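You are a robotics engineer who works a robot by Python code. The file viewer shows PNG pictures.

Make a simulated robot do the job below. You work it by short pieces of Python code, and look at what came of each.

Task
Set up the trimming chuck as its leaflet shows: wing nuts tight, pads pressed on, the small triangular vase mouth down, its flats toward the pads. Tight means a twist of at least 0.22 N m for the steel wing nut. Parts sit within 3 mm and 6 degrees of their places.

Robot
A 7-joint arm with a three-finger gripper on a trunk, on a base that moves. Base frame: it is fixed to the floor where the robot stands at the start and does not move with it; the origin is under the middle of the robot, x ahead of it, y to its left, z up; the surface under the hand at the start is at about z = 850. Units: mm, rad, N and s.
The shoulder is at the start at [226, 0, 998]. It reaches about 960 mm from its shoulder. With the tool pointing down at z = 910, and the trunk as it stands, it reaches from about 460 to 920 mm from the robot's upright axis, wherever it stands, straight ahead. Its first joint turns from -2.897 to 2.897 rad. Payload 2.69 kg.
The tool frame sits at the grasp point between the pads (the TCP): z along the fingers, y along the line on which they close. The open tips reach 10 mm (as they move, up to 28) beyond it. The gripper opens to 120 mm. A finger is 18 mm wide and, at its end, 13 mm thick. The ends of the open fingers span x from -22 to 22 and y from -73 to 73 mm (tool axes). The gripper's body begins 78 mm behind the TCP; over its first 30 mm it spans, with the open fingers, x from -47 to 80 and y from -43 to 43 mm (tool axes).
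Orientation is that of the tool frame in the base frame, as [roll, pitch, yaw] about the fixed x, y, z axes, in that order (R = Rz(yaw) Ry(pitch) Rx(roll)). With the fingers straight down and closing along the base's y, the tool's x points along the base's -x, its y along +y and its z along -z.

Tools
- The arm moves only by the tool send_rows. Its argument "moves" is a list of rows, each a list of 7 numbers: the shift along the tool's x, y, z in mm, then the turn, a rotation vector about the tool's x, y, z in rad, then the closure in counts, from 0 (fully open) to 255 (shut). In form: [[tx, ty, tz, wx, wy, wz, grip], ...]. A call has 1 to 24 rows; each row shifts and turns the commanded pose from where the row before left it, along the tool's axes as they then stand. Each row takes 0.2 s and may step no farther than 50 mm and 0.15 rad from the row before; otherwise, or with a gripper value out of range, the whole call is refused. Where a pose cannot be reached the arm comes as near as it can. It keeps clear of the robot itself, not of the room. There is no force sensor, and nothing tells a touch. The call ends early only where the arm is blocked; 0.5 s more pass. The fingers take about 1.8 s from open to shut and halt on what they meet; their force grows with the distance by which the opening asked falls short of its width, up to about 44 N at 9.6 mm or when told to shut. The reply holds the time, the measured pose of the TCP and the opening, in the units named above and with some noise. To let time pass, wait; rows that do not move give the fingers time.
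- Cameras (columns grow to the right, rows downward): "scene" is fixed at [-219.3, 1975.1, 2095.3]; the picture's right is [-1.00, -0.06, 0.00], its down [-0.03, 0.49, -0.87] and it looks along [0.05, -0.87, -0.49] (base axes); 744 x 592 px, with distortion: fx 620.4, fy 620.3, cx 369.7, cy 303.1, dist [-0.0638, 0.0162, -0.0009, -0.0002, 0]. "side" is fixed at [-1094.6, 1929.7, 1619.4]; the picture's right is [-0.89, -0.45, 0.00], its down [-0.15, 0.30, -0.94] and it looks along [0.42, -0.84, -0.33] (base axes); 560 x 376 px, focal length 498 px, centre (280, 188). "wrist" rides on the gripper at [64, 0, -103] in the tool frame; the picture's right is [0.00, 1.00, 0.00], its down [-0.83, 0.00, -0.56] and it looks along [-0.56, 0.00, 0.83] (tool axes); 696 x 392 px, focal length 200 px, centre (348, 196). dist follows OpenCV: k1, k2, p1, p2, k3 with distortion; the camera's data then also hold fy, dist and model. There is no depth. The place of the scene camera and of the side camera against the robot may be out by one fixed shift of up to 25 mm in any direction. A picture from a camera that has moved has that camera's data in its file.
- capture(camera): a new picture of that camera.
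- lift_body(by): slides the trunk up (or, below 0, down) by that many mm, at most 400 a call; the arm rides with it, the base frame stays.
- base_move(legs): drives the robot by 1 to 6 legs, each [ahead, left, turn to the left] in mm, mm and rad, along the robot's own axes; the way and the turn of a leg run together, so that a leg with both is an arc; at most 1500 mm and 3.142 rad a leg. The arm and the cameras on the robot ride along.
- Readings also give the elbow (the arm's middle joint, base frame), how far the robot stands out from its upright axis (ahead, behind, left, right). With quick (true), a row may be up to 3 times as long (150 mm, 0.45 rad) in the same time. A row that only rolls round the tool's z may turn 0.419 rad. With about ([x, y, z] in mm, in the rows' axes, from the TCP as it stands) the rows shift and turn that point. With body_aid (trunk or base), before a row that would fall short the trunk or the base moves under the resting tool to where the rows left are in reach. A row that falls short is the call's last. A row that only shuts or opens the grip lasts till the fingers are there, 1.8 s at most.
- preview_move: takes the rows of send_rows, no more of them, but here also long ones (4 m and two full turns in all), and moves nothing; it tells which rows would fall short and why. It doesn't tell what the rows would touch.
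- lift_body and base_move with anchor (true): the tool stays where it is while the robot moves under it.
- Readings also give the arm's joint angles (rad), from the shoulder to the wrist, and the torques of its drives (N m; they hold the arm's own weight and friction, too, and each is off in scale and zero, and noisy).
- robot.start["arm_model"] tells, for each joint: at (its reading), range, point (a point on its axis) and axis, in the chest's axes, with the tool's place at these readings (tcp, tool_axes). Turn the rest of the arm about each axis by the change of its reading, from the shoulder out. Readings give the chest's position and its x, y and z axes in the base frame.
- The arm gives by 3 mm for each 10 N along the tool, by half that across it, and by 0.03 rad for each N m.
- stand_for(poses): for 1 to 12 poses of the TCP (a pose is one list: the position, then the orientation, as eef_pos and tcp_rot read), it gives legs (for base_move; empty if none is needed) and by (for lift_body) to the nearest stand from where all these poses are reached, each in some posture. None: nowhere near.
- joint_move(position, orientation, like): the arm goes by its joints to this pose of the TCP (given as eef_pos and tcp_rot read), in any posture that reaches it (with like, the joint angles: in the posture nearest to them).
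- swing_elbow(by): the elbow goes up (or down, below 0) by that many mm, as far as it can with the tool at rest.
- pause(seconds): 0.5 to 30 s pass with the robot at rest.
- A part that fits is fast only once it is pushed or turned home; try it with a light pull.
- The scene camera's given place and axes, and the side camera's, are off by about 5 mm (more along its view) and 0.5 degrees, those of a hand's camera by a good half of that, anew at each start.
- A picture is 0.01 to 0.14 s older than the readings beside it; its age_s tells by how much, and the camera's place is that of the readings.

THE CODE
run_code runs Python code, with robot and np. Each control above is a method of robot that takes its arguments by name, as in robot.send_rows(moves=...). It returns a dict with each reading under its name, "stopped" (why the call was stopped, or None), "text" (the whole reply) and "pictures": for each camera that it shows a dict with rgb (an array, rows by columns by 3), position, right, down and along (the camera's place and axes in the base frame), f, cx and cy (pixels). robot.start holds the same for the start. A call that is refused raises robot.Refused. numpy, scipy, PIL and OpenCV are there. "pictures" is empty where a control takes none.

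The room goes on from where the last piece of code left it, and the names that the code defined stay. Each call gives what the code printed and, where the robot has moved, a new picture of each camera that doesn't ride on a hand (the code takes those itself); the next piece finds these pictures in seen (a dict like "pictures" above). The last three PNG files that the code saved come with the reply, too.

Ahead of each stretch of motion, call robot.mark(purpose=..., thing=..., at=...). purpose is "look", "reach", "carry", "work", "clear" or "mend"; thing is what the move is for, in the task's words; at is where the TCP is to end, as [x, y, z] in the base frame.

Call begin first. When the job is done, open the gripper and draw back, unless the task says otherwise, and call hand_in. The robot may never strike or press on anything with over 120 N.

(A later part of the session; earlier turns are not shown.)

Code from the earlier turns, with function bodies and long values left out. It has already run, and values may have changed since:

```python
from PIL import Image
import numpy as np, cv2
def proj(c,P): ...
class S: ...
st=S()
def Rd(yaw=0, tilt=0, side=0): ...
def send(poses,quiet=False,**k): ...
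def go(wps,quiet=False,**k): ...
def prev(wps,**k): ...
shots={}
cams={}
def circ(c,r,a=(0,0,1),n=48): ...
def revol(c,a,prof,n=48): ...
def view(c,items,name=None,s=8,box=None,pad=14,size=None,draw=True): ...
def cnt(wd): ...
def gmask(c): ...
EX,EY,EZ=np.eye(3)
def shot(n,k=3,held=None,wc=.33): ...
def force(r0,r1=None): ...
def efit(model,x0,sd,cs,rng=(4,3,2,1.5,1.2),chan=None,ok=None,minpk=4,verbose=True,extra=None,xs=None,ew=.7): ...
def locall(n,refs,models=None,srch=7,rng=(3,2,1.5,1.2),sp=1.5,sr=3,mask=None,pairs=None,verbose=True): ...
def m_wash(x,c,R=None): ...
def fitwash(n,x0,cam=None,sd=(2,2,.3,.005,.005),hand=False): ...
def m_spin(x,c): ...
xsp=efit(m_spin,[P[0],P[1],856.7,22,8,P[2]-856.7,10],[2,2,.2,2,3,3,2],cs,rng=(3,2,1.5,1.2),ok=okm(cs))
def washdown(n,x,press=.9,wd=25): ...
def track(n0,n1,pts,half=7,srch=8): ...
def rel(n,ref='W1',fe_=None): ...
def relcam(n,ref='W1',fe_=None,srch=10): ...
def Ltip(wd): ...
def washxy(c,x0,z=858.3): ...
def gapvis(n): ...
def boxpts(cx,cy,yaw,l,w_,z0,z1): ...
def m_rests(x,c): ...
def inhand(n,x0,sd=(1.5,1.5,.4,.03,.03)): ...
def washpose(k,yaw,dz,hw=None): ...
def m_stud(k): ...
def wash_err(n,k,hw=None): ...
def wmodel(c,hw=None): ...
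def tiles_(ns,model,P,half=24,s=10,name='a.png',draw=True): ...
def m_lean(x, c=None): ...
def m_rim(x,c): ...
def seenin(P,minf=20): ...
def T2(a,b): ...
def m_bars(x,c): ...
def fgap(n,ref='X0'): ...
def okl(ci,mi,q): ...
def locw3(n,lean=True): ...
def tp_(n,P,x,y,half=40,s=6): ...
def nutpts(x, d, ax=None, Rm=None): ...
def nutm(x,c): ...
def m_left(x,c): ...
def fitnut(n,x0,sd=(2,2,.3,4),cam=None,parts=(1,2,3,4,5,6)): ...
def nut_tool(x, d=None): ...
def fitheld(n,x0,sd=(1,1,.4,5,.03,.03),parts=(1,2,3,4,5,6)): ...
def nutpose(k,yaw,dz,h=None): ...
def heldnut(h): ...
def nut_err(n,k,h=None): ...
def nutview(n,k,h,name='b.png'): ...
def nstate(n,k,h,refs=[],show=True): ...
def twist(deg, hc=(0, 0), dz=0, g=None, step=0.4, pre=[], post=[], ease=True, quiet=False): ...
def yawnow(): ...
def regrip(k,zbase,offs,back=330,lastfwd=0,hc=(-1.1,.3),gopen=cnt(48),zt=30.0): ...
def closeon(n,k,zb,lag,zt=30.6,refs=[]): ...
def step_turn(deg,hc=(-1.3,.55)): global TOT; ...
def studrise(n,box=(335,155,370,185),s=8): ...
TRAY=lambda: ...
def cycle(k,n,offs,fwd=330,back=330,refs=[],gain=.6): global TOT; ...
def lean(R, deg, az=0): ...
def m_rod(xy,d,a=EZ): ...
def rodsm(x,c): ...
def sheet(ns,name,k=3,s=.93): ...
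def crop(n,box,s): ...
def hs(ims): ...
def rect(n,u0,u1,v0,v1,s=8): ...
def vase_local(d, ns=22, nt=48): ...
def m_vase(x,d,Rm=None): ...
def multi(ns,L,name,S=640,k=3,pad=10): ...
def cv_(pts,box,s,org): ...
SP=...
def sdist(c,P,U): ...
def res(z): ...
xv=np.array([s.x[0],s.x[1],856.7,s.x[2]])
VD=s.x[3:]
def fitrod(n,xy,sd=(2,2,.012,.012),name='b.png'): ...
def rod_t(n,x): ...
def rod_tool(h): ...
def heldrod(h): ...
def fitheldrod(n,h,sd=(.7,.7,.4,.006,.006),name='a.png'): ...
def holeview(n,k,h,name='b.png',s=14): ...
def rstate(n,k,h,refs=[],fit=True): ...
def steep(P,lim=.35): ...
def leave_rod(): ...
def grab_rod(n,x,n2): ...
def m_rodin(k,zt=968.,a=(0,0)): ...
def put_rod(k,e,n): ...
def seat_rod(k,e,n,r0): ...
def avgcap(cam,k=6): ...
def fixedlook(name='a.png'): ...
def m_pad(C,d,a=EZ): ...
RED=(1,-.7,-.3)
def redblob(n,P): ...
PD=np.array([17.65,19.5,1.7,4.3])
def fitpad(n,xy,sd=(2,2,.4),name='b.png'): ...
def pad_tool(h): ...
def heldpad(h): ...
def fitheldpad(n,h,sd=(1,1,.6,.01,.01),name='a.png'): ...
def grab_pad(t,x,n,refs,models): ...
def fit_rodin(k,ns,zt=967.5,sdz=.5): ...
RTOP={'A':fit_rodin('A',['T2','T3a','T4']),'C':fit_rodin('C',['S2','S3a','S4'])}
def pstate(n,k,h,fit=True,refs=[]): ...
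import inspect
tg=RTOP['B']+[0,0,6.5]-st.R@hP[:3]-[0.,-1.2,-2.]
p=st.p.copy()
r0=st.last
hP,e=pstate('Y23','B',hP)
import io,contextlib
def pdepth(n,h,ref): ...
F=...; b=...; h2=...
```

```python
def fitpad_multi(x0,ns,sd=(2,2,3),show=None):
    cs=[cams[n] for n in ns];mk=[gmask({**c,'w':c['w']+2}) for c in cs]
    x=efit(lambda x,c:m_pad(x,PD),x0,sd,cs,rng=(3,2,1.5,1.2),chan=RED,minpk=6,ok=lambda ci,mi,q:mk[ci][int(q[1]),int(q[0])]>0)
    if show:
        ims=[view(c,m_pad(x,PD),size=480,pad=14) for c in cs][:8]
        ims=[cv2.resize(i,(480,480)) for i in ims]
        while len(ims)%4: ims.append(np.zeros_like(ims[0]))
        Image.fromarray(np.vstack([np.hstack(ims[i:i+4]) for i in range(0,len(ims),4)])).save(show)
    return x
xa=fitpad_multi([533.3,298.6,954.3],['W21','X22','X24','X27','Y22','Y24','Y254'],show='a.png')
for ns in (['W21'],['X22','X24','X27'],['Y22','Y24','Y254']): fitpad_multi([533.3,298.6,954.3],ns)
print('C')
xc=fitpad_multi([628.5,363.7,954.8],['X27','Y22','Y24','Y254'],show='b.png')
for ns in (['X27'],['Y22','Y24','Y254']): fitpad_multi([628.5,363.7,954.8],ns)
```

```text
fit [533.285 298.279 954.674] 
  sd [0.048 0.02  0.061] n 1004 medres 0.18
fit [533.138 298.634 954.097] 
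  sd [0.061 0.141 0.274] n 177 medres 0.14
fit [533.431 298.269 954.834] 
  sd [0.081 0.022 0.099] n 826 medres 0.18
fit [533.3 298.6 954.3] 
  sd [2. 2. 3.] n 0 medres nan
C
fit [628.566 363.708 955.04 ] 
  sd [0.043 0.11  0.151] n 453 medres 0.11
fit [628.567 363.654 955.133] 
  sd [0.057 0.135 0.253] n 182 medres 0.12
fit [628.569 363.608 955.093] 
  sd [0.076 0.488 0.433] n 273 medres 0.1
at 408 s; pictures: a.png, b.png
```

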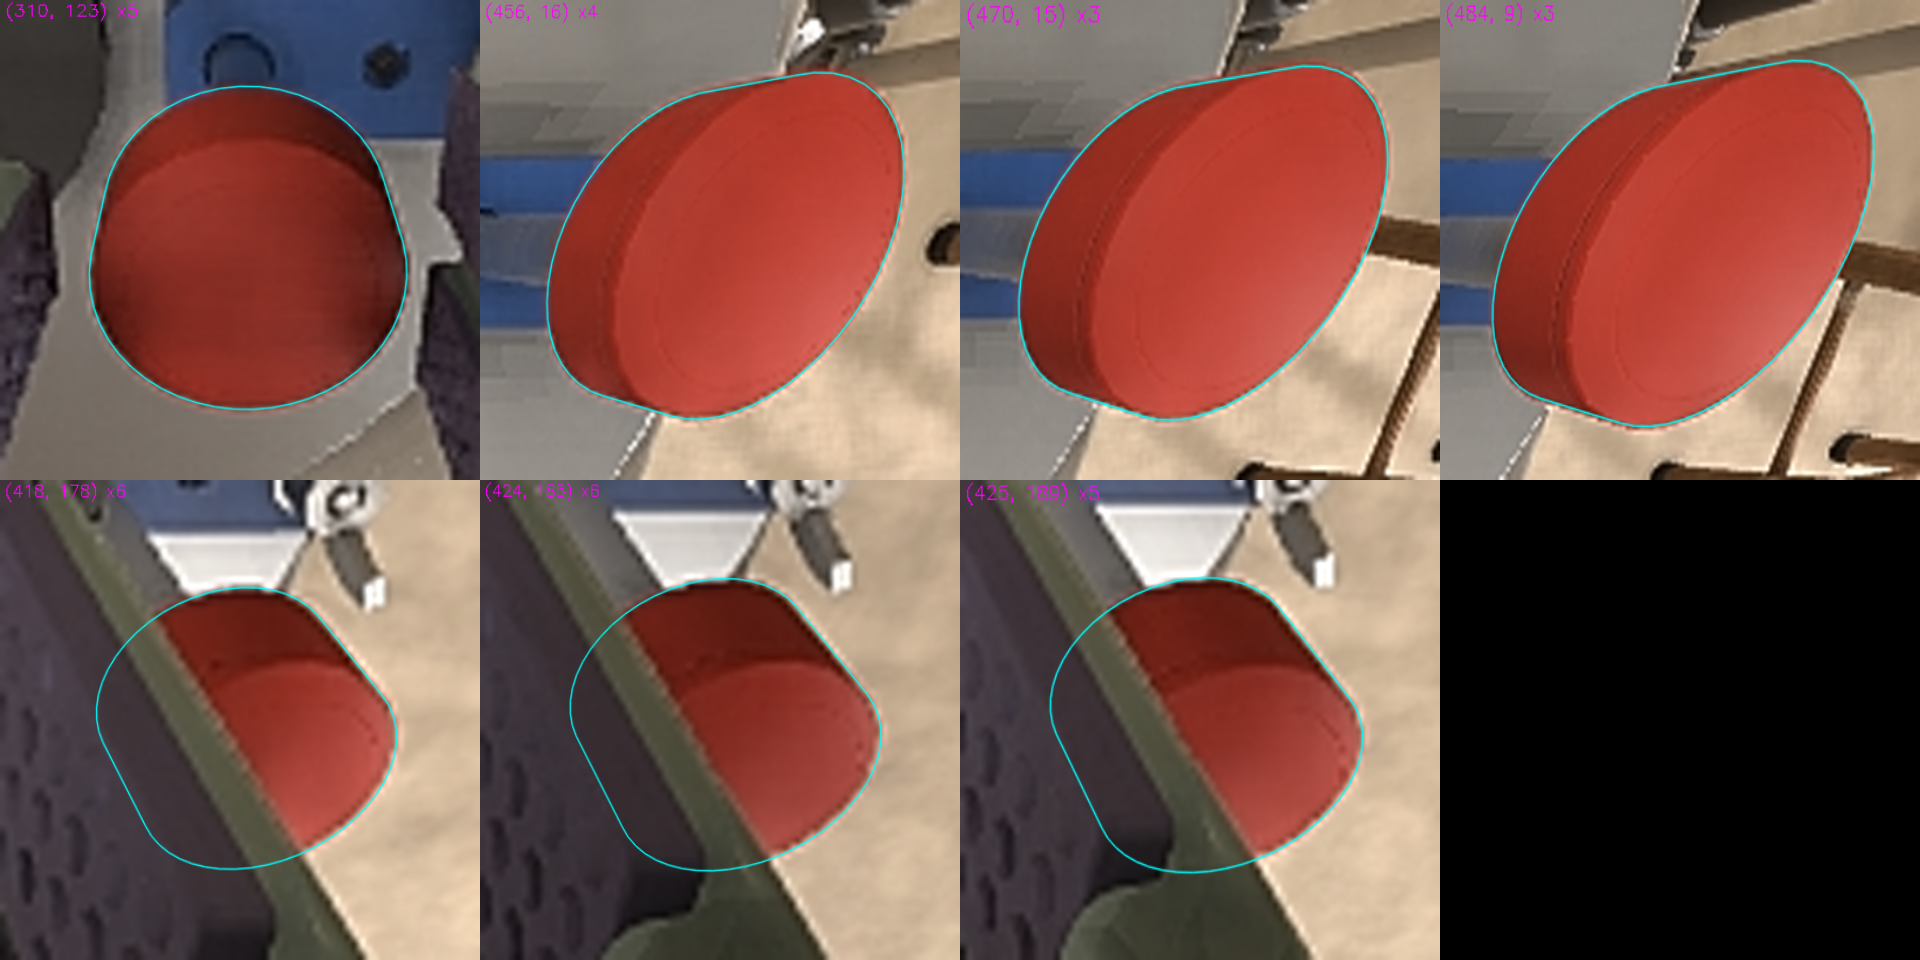

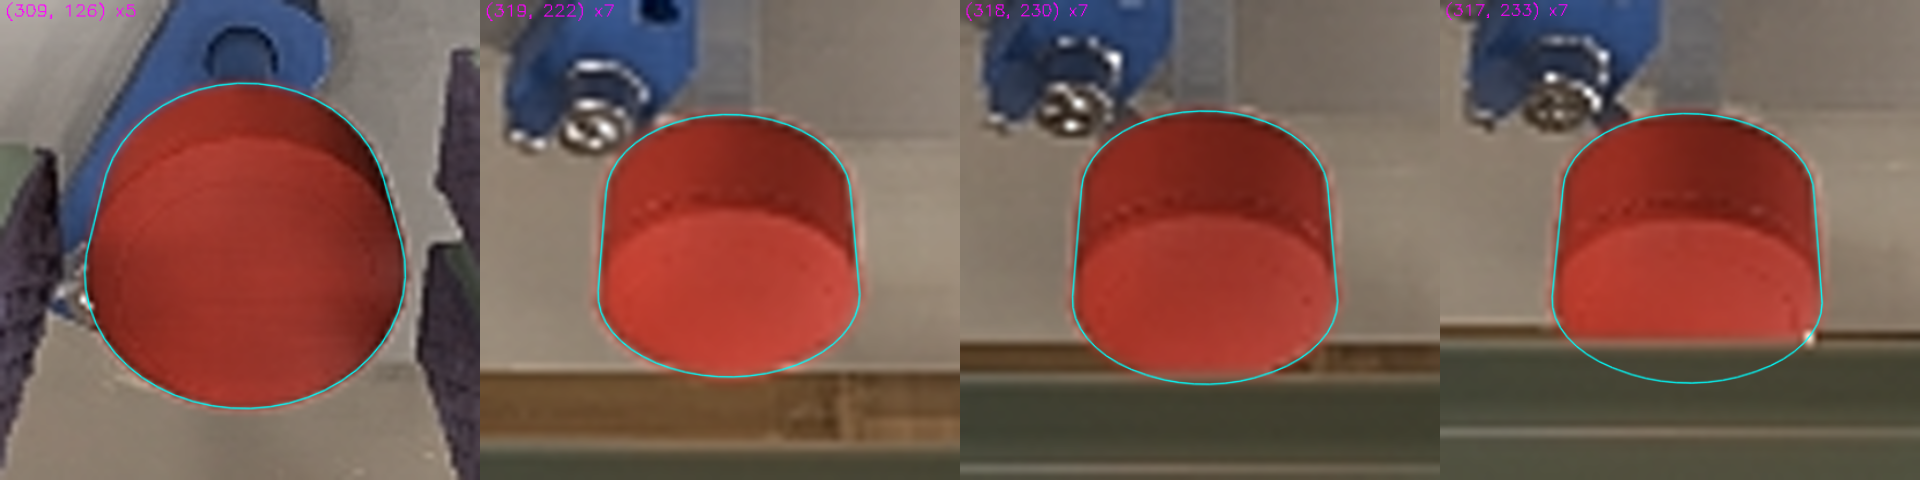

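```python
print(list(shots.keys()))
cand=[]
for n,c in cams.items():
    if 'tp' not in c or n not in shots: continue
    for k in 'ABC':
        P=RTOP[k]-[0,0,12]
        try: uv=proj(c,P)
        except Exception: continue
        d=np.array(c['position'])-P if 'position' in c else None
        if d is None: continue
        if 10<uv[0]<686 and 10<uv[1]<270:
            cand.append((n,k,np.linalg.norm(d).round(0),np.degrees(np.arcsin(d[2]/np.linalg.norm(d))).round(0),uv.round(0)))
i0=list(shots.keys()).index('R0')
late=list(shots.keys())[i0:]
for x_ in cand:
    if x_[0] in late: print(x_)
```

```text
['w0', 'L1', 'A1', 'A2', 'A3', 'C1', 'C2', 'C3', 'C4', 'C5', 'C6', 'C7', 'C8', 'C9', 'M0', 'M1', 'M2', 'M3', 'M4', 'M5', 'B0', 'B1', 'B2', 'B3', 'B4', 'B5', 'B6', 'B7', 'B8', 'B9', 'B9a', 'B9b', 'B10', 'B11', 'B12', 'B13', 'B13a', 'B13b', 'B14', 'W0', 'W1', 'W2', 'W3', 'W4', 'W5', 'W6', 'W7', 'W8', 'W9', 'W9b', 'W10', 'W11', 'W12', 'W13', 'W14', 'W15', 'W16', 'W17', 'W18', 'W19', 'W20', 'W21', 'X0', 'X1', 'X2', 'X3', 'X4', 'Y0', 'Y1', 'Y2', 'Y3', 'Y4', 'Y5', 'Y6', 'Y7', 'Y8', 'Y9', 'Y10', 'Y11', 'Y12', 'Y13', 'Y14', 'Z0', 'B7r', 'B8r', 'Z1', 'Z2', 'Z3', 'Z4', 'Z5', 'Z6', 'Z7', 'Z8', 'Z9', 'Z10', 'Z11', 'Z12', 'N0', 'N1', 'N2', 'N3', 'N4', 'N5', 'N6', 'N7', 'N8', 'N9', 'N10', 'N11', 'N12', 'N13', 'N14', 'N15', 'nA9', 'nA10', 'nA11', 'nA12', 'nA13', 'P0', 'P1', 'P2', 'P3', 'P4', 'P5', 'P6', 'P7', 'P8', 'P9', 'P10', 'P11', 'P12', 'Q0', 'Q1', 'Q2', 'Q3', 'Q4', 'Q5', 'Q6', 'Q7', 'Q8', 'Q9', 'Q10', 'Q11', 'Q12', 'R0', 'R1', 'R2', 'R3', 'R4', 'R5', 'R6', 'R7', 'S0', 'S1', 'S2', 'S3a', 'S3b', 'S4', 'T0', 'T1', 'T2', 'T3a', 'T3b', 'T4', 'U0', 'U1o', 'U1', 'U2', 'U3', 'U4', 'U5', 'U6', 'U7', 'X20', 'X21o', 'X21', 'X22', 'X23', 'X24', 'X25', 'X26', 'X27', 'Y20', 'Y21o', 'Y21', 'Y22',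 'Y23', 'Y24', 'Y250', 'Y251', 'Y252', 'Y253', 'Y254', 'Y255']
('R3', 'A', np.float64(162.0), np.float64(51.0), array([539.,  75.]))
('R3', 'C', np.float64(141.0), np.float64(63.0), array([354., 170.]))
('R4', 'A', np.float64(161.0), np.float64(49.0), array([548.,  73.]))
('R4', 'C', np.float64(137.0), np.float64(63.0), array([356., 171.]))
('R5', 'A', np.float64(155.0), np.float64(47.0), array([563.,  70.]))
('R5', 'C', np.float64(129.0), np.float64(62.0), array([357., 175.]))
('R6', 'A', np.float64(147.0), np.float64(45.0), array([582.,  72.]))
('R6', 'C', np.float64(121.0), np.float64(60.0), array([357., 183.]))
('R7', 'A', np.float64(147.0), np.float64(45.0), array([582.,  72.]))
('R7', 'C', np.float64(121.0), np.float64(60.0), array([357., 183.]))
('S2', 'A', np.float64(140.0), np.float64(63.0), array([354., 173.]))
('S2', 'B', np.float64(157.0), np.float64(53.0), array([172.,  76.]))
('S2', 'C', np.float64(198.0), np.float64(39.0), array([237., 232.]))
('S3a', 'A', np.float64(136.0), np.float64(63.0), array([353., 171.]))
('S3a', 'B', np.float64(155.0), np.float64(52.0), array([165.,  69.]))
('S3a', 'C', np.float64(195.0), np.float64(39.0), array([234., 231.]))
('S3b', 'A', np.float64(130.0), np.float64(62.0), array([354., 176.]))
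('S3b', 'B', np.float64(149.0), np.float64(51.0), array([154.,  69.]))
('S3b', 'C', np.float64(189.0), np.float64(37.0), array([230., 238.]))
('S4', 'A', np.float64(120.0), np.float64(60.0), array([355., 183.]))
('S4', 'B', np.float64(141.0), np.float64(48.0), array([134.,  69.]))
('S4', 'C', np.float64(183.0), np.float64(35.0), array([223., 248.]))
('T2', 'A', np.float64(201.0), np.float64(38.0), array([471., 229.]))
('T2', 'B', np.float64(139.0), np.float64(64.0), array([356., 166.]))
('T3a', 'A', np.float64(200.0), np.float64(37.0), array([473., 234.]))
('T3a', 'B', np.float64(136.0), np.float64(63.0), array([356., 172.]))
('T3b', 'A', np.float64(194.0), np.float64(35.0), array([479., 243.]))
('T3b', 'B', np.float64(128.0), np.float64(61.0), array([356., 178.]))
('T4', 'A', np.float64(189.0), np.float64(33.0), array([485., 252.]))
('T4', 'B', np.float64(120.0), np.float64(59.0), array([356., 186.]))
('U2', 'A', np.float64(163.0), np.float64(68.0), array([350., 153.]))
('U2', 'B', np.float64(180.0), np.float64(57.0), array([197.,  67.]))
('U2', 'C', np.float64(215.0), np.float64(45.0), array([247., 210.]))
('U3', 'A', np.float64(156.0), np.float64(68.0), array([353., 155.]))
('U3', 'B', np.float64(174.0), np.float64(57.0), array([191.,  65.]))
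('U3', 'C', np.float64(208.0), np.float64(44.0), array([245., 213.]))
('U4', 'A', np.float64(149.0), np.float64(66.0), array([352., 161.]))
('U4', 'B', np.float64(167.0), np.float64(55.0), array([181.,  68.]))
('U4', 'C', np.float64(204.0), np.float64(42.0), array([241., 220.]))
('U5', 'A', np.float64(148.0), np.float64(66.0), array([350., 162.]))
('U5', 'B', np.float64(167.0), np.float64(54.0), array([178.,  68.]))
('U5', 'C', np.float64(204.0), np.float64(41.0), array([239., 221.]))
('U6', 'A', np.float64(148.0), np.float64(66.0), array([350., 162.]))
('U6', 'B', np.float64(167.0), np.float64(54.0), array([178.,  67.]))
('U6', 'C', np.float64(204.0), np.float64(41.0), array([239., 221.]))
('U7', 'A', np.float64(149.0), np.float64(66.0), array([351., 161.]))
('U7', 'B', np.float64(168.0), np.float64(55.0), array([180.,  67.]))
('U7', 'C', np.float64(204.0), np.float64(42.0), array([239., 220.]))
('X22', 'A', np.float64(185.0), np.float64(58.0), array([499.,  69.]))
('X22', 'C', np.float64(168.0), np.float64(69.0), array([349., 151.]))
('X23', 'A', np.float64(181.0), np.float64(55.0), array([511.,  72.]))
('X23', 'C', np.float64(162.0), np.float64(67.0), array([353., 156.]))
('X24', 'A', np.float64(173.0), np.float64(55.0), array([516.,  71.]))
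('X24', 'C', np.float64(154.0), np.float64(66.0), array([351., 159.]))
('X25', 'A', np.float64(168.0), np.float64(53.0), array([526.,  72.]))
('X25', 'C', np.float64(149.0), np.float64(65.0), array([351., 163.]))
('X26', 'A', np.float64(165.0), np.float64(53.0), array([530.,  74.]))
('X26', 'C', np.float64(145.0), np.float64(64.0), array([351., 166.]))
('X27', 'A', np.float64(165.0), np.float64(52.0), array([533.,  70.]))
('X27', 'C', np.float64(144.0), np.float64(65.0), array([352., 165.]))
('Y22', 'A', np.float64(223.0), np.float64(45.0), array([451., 208.]))
('Y22', 'B', np.float64(171.0), np.float64(68.0), array([352., 152.]))
('Y22', 'C', np.float64(238.0), np.float64(42.0), array([351., 247.]))
('Y23', 'A', np.float64(220.0), np.float64(45.0), array([453., 210.]))
('Y23', 'B', np.float64(166.0), np.float64(68.0), array([352., 152.]))
('Y23', 'C', np.float64(234.0), np.float64(41.0), array([351., 249.]))
('Y24', 'A', np.float64(213.0), np.float64(43.0), array([458., 215.]))
('Y24', 'B', np.float64(157.0), np.float64(67.0), array([352., 156.]))
('Y24', 'C', np.float64(227.0), np.float64(40.0), array([351., 255.]))
('Y250', 'A', np.float64(211.0), np.float64(42.0), array([459., 217.]))
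('Y250', 'B', np.float64(155.0), np.float64(67.0), array([352., 157.]))
('Y250', 'C', np.float64(226.0), np.float64(39.0), array([351., 257.]))
('Y251', 'A', np.float64(210.0), np.float64(42.0), array([460., 219.]))
('Y251', 'B', np.float64(154.0), np.float64(67.0), array([352., 159.]))
('Y251', 'C', np.float64(225.0), np.float64(39.0), array([351., 259.]))
('Y252', 'A', np.float64(210.0), np.float64(42.0), array([460., 219.]))
('Y252', 'B', np.float64(153.0), np.float64(67.0), array([352., 159.]))
('Y252', 'C', np.float64(225.0), np.float64(39.0), array([351., 259.]))
('Y253', 'A', np.float64(209.0), np.float64(42.0), array([460., 219.]))
('Y253', 'B', np.float64(153.0), np.float64(67.0), array([352., 159.]))
('Y253', 'C', np.float64(224.0), np.float64(39.0), array([351., 259.]))
('Y254', 'A', np.float64(209.0), np.float64(42.0), array([460., 220.]))
('Y254', 'B', np.float64(153.0), np.float64(67.0), array([351., 159.]))
('Y254', 'C', np.float64(224.0), np.float64(39.0), array([350., 259.]))
('Y255', 'A', np.float64(207.0), np.float64(42.0), array([462., 221.]))
('Y255', 'B', np.float64(150.0), np.float64(67.0), array([352., 159.]))
('Y255', 'C', np.float64(222.0), np.float64(38.0), array([351., 261.]))
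at 408 s; pictures: none, as the robot has not moved
```

```python
ims=[];ims2=[]
for n,k in [('R7','A'),('S4','B'),('S4','C'),('T4','A'),('U5','B'),('U5','C')]:
    c=cams[n];T=RTOP[k]
    if (n,k) in [('R7','A'),('S4','B')]: continue
    L=[('loop',circ(np.array([T[0],T[1],z]),r)) if False else ('hull',revol(np.array([T[0],T[1],z]),EZ,[(0,r),(.01,r)],24)) for z,r in [(955,4.95),(967.4,2.4)]]
    uv=proj(c,T-[0,0,10]);b=(int(uv[0]-16),int(uv[1]-16),int(uv[0]+16),int(uv[1]+16))
    ims.append(view(c,L,s=15,box=b));ims2.append(view(c,L,s=15,box=b,draw=False))
Image.fromarray(np.vstack([np.hstack(ims),np.hstack(ims2)])).save('a.png')
# rods standing in their sockets on the tray
out=[]
for P in [np.array([826,-186.5,940.]),np.array([822,-138,940.]),np.array([819,-102,940.]),np.array([815,-67,940.])]:
    print(P,[(d,n,u.tolist()) for d,n,u in seenin(P)[:8]])
```

```text
[ 826.  -186.5  940. ] [(48, 'Y6', [551.0, 120.0]), (49, 'Y6n', [543.0, 126.0]), (57, 'X21o', [162.0, 155.0]), (57, 'X21', [164.0, 155.0]), (59, 'Q1', [688.0, 153.0]), (74, 'Q0', [617.0, 153.0]), (79, 'X20', [212.0, 136.0]), (94, 'R1', [353.0, 96.0])]
[ 822. -138.  940.] [(76, 'Q2', [622.0, 284.0]), (81, 'T1', [354.0, 32.0]), (86, 'Q1', [591.0, 261.0]), (100, 'Q0', [553.0, 246.0]), (101, 'S1', [354.0, 120.0]), (119, 'B7', [68.0, 263.0]), (119, 'B7r', [67.0, 263.0]), (121, 'R1', [352.0, 185.0])]
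[ 819. -102.  940.] [(101, 'T1', [353.0, 124.0]), (117, 'B8', [59.0, 333.0]), (117, 'B8r', [59.0, 335.0]), (121, 'S1', [353.0, 182.0]), (139, 'B7', [109.0, 296.0]), (139, 'B7r', [108.0, 296.0]), (141, 'R1', [351.0, 229.0]), (142, 'R2', [352.0, 228.0])]
[815. -67. 940.] [(53, 'W18', [14.0, 127.0]), (54, 'W13', [11.0, 117.0]), (54, 'X0', [12.0, 117.0]), (54, 'X0n', [9.0, 112.0]), (56, 'W10', [27.0, 114.0]), (57, 'W6', [26.0, 127.0]), (58, 'W0', [17.0, 102.0]), (71, 'W3', [85.0, 93.0])]
at 408 s; pictures: a.png
```

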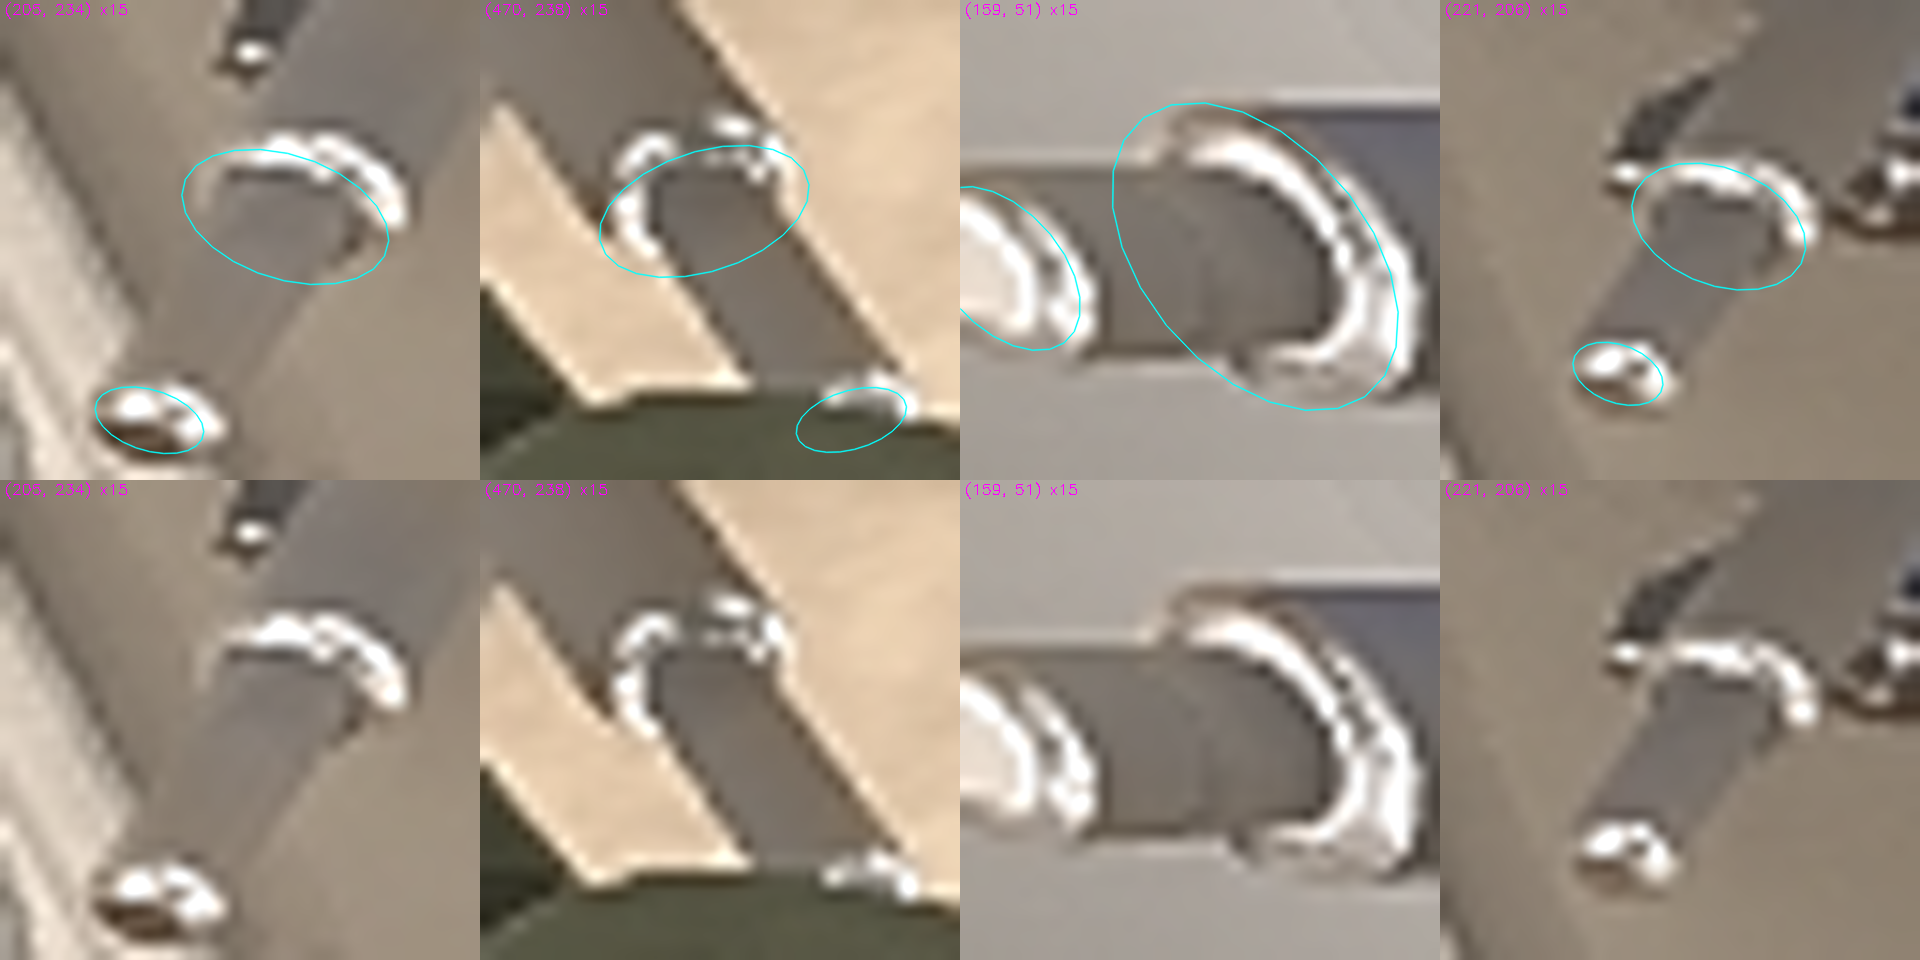

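```python
rows=[]
for n,k in [('U5','B'),('U2','B'),('U5','C')]:
    c=cams[n];T=RTOP[k];ims=[]
    for z in (952.5,953.3,954.1,955):
        L=[('hull',revol(np.array([T[0],T[1],z]),EZ,[(0,2.95),(.01,2.95)],24)),('hull',revol(np.array([T[0],T[1],z-.8]),EZ,[(0,4.95),(.01,4.95)],24))]
        uv=proj(c,T-[0,0,13]);b=(int(uv[0]-12),int(uv[1]-12),int(uv[0]+12),int(uv[1]+12))
        im=view(c,L,s=19,box=b);cv2.putText(im,str(z),(5,40),0,.8,(255,255,0),2);ims.append(im)
    rows.append(np.hstack(ims))
Image.fromarray(np.vstack(rows)).save('a.png')
```

```text
at 408 s; pictures: a.png
```

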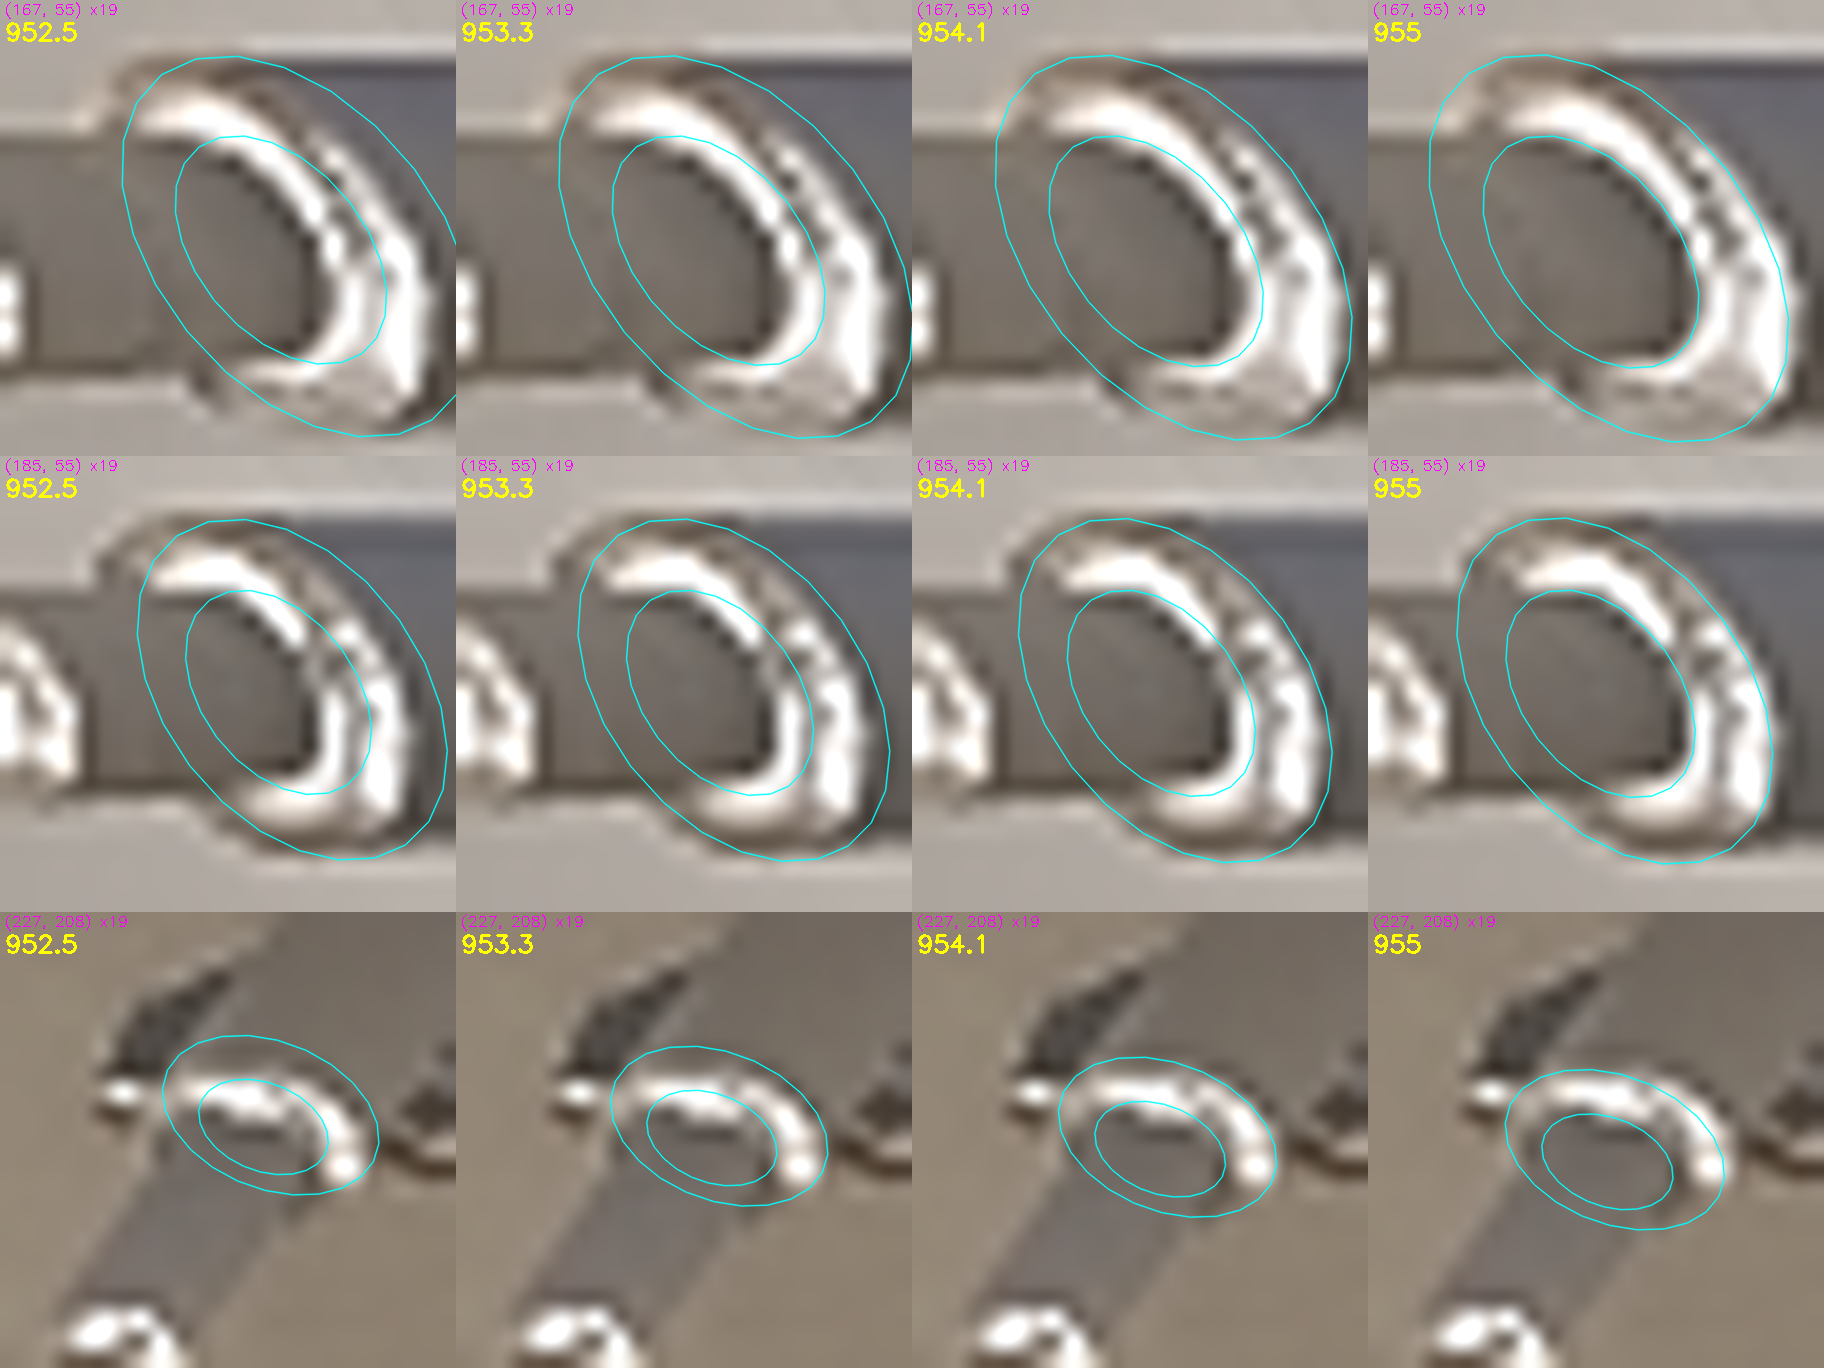

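```python
robot.mark(purpose='clear',thing='pad',at=[637,252,1030])
q=np.array([st.p[0],st.p[1],989.])
send([(st.p*.5+q*.5,st.R,st.g),(q,st.R,st.g),(q,st.R,cnt(48))])
c=shot('Y26');locall('Y26',['Y24'])
PADB=fitpad_multi([637.5,249,955],['Y26'])
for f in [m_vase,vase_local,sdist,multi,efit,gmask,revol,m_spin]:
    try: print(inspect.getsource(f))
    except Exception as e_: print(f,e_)
print(xv,VD,xsp);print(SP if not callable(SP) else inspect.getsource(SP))
```

```text
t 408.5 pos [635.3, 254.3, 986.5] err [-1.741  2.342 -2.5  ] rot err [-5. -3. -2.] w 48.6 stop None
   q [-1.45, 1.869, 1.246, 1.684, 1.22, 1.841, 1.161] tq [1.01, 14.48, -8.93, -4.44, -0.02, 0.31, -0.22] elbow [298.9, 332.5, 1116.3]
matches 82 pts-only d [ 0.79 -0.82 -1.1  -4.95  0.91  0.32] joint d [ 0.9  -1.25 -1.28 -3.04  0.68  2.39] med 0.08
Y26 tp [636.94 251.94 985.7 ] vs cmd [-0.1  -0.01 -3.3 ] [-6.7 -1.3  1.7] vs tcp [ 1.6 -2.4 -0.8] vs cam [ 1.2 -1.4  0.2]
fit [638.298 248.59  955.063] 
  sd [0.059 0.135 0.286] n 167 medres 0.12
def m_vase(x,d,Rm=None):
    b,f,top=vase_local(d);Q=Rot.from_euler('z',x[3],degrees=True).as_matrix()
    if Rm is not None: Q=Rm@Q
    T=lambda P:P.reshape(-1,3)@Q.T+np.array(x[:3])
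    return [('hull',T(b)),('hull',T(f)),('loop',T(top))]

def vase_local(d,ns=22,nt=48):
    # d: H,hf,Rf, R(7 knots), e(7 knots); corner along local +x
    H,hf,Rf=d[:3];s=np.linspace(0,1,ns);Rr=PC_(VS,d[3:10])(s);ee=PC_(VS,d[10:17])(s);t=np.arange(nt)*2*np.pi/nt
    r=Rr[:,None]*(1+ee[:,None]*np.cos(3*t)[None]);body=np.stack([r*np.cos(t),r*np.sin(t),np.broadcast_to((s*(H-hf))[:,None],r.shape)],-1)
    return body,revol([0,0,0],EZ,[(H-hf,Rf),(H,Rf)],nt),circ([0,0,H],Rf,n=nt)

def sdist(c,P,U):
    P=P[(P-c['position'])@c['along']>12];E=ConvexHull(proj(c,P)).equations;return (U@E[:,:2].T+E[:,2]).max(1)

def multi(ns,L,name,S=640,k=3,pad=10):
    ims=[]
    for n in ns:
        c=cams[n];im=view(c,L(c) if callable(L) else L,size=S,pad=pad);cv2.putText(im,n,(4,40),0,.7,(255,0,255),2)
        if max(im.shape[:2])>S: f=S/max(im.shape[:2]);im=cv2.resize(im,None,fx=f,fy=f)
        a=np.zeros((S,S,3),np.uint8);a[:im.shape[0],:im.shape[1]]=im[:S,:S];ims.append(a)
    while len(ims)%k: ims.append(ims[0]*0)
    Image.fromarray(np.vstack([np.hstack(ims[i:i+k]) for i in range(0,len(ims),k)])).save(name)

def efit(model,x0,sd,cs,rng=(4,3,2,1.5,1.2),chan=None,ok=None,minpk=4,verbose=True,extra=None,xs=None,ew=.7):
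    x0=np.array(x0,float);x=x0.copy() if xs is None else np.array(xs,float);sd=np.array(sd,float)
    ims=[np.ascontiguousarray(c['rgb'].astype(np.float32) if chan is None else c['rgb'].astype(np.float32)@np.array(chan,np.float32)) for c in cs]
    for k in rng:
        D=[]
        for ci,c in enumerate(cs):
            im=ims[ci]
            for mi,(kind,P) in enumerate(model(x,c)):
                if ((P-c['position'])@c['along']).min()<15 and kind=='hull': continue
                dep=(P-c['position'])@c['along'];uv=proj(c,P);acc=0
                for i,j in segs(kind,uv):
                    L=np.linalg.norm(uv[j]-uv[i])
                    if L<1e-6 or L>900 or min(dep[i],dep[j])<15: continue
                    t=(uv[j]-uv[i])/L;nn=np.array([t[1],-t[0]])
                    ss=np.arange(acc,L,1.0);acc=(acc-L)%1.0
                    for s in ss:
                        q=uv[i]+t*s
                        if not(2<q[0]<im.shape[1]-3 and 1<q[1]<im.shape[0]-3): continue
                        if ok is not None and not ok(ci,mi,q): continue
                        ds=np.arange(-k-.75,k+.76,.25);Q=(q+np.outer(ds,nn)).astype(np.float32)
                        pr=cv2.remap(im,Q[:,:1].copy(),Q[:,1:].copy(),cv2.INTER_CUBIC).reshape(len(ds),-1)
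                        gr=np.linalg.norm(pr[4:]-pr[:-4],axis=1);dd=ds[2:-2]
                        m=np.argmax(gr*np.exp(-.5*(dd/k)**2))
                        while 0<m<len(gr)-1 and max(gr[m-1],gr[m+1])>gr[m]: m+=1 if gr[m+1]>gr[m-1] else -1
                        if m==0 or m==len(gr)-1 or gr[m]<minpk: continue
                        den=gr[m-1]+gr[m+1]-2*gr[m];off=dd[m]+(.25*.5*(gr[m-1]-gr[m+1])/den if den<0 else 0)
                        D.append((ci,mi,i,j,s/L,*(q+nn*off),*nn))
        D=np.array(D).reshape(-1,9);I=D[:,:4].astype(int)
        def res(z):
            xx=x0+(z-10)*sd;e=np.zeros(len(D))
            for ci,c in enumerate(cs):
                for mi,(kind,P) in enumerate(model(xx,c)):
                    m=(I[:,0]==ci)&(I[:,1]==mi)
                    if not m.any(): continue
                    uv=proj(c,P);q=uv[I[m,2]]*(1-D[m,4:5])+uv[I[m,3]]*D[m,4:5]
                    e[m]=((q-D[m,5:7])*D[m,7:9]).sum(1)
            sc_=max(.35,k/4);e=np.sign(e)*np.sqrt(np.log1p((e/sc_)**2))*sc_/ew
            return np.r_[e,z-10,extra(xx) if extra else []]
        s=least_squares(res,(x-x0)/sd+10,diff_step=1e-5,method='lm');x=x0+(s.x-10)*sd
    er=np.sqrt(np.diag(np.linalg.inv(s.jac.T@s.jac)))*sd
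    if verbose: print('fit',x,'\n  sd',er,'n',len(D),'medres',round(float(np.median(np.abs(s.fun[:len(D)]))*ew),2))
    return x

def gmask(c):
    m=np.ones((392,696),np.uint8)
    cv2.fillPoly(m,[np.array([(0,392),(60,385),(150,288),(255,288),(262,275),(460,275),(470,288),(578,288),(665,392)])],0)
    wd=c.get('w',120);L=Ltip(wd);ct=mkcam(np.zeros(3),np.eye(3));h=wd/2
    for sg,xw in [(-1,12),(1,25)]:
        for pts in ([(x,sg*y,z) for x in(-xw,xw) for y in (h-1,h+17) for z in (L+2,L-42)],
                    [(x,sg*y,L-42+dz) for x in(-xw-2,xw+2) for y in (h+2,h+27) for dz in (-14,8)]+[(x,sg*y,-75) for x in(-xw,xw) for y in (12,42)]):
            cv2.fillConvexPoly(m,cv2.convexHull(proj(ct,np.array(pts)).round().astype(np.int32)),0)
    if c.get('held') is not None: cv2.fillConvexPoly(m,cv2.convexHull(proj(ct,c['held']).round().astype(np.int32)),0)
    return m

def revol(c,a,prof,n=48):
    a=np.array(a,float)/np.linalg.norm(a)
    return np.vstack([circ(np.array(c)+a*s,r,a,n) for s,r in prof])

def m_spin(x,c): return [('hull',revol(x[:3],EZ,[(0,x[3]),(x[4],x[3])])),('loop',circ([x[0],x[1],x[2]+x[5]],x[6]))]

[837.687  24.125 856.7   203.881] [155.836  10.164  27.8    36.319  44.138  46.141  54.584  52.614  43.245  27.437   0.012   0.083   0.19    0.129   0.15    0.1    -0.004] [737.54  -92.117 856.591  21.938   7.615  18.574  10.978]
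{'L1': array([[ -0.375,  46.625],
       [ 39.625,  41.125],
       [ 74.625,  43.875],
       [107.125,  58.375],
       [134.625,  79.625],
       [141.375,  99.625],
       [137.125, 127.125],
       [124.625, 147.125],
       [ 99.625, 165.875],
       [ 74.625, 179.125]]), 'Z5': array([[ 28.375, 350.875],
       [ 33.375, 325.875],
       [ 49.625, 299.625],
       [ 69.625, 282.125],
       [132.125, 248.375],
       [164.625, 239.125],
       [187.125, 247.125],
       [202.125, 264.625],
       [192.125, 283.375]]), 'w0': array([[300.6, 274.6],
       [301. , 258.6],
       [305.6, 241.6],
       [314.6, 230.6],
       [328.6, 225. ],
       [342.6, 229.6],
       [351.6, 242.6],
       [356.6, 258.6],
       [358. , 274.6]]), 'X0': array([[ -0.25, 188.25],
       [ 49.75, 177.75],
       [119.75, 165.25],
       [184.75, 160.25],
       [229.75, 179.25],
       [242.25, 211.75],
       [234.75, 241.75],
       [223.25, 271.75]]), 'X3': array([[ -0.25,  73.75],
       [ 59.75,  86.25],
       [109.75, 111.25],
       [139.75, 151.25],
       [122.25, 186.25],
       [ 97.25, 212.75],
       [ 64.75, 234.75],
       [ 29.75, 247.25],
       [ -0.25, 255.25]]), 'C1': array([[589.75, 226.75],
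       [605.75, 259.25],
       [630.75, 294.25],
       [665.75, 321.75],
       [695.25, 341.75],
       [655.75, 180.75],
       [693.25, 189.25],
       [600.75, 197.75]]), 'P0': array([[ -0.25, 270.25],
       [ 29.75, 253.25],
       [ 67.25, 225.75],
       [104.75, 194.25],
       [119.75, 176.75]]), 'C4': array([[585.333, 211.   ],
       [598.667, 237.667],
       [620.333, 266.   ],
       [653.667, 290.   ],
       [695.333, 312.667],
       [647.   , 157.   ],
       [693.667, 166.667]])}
at 409 s; pictures: scene, side
```

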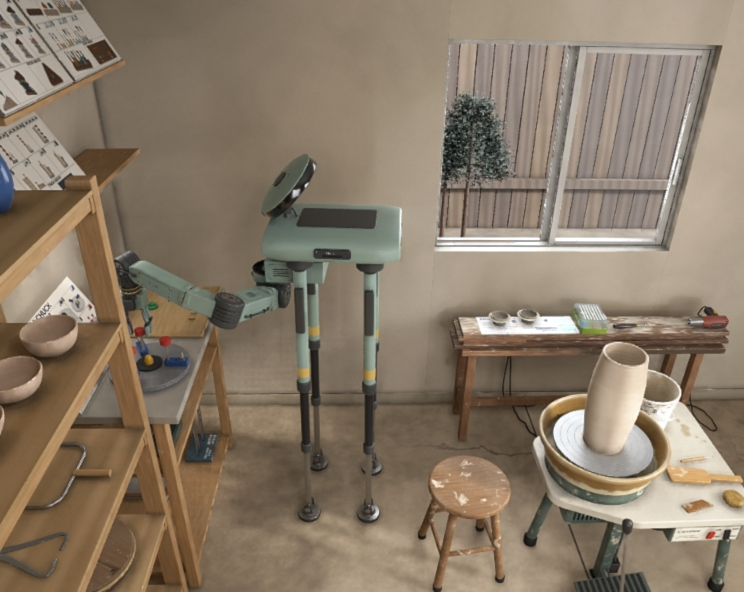

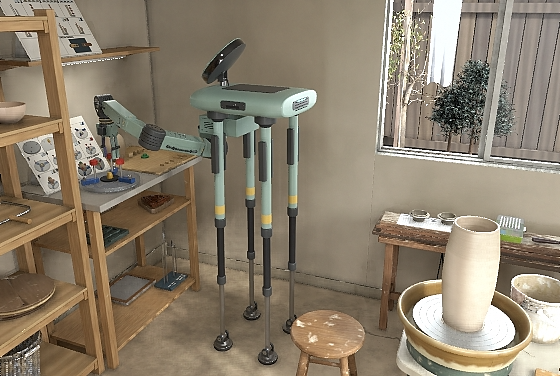

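```python
multi(['L1','Z5','w0','X0','C1','P0'],m_vase(xv,VD),'a.png',S=600)
R1=Rd(87);R2=Rd(124.7)
prev([([637,252,1040],None,None),([750,100,1070],R1,cnt(75)),([838,24,1062],None,None),([838,24,1030],None,None)])
prev([([637,252,1040],None,None),([838,24,1050],R1,None),([700,40,1075],None,None),([640,160,1165],R2,None),([600,304,1165],None,None),([600,304,1050],None,None)])
```

```text
every row is in reach
would fall short: row 17, 18, 19, 20, 21, 22, 23, 24 (row 17: the arm would meet the robot's body; short by 25.0 mm and 0.105 rad; another posture of the arm reaches the last pose; with body_aid the robot looks for a place from which the rows are in reach)
at 409 s; pictures: scene, side, a.png
```

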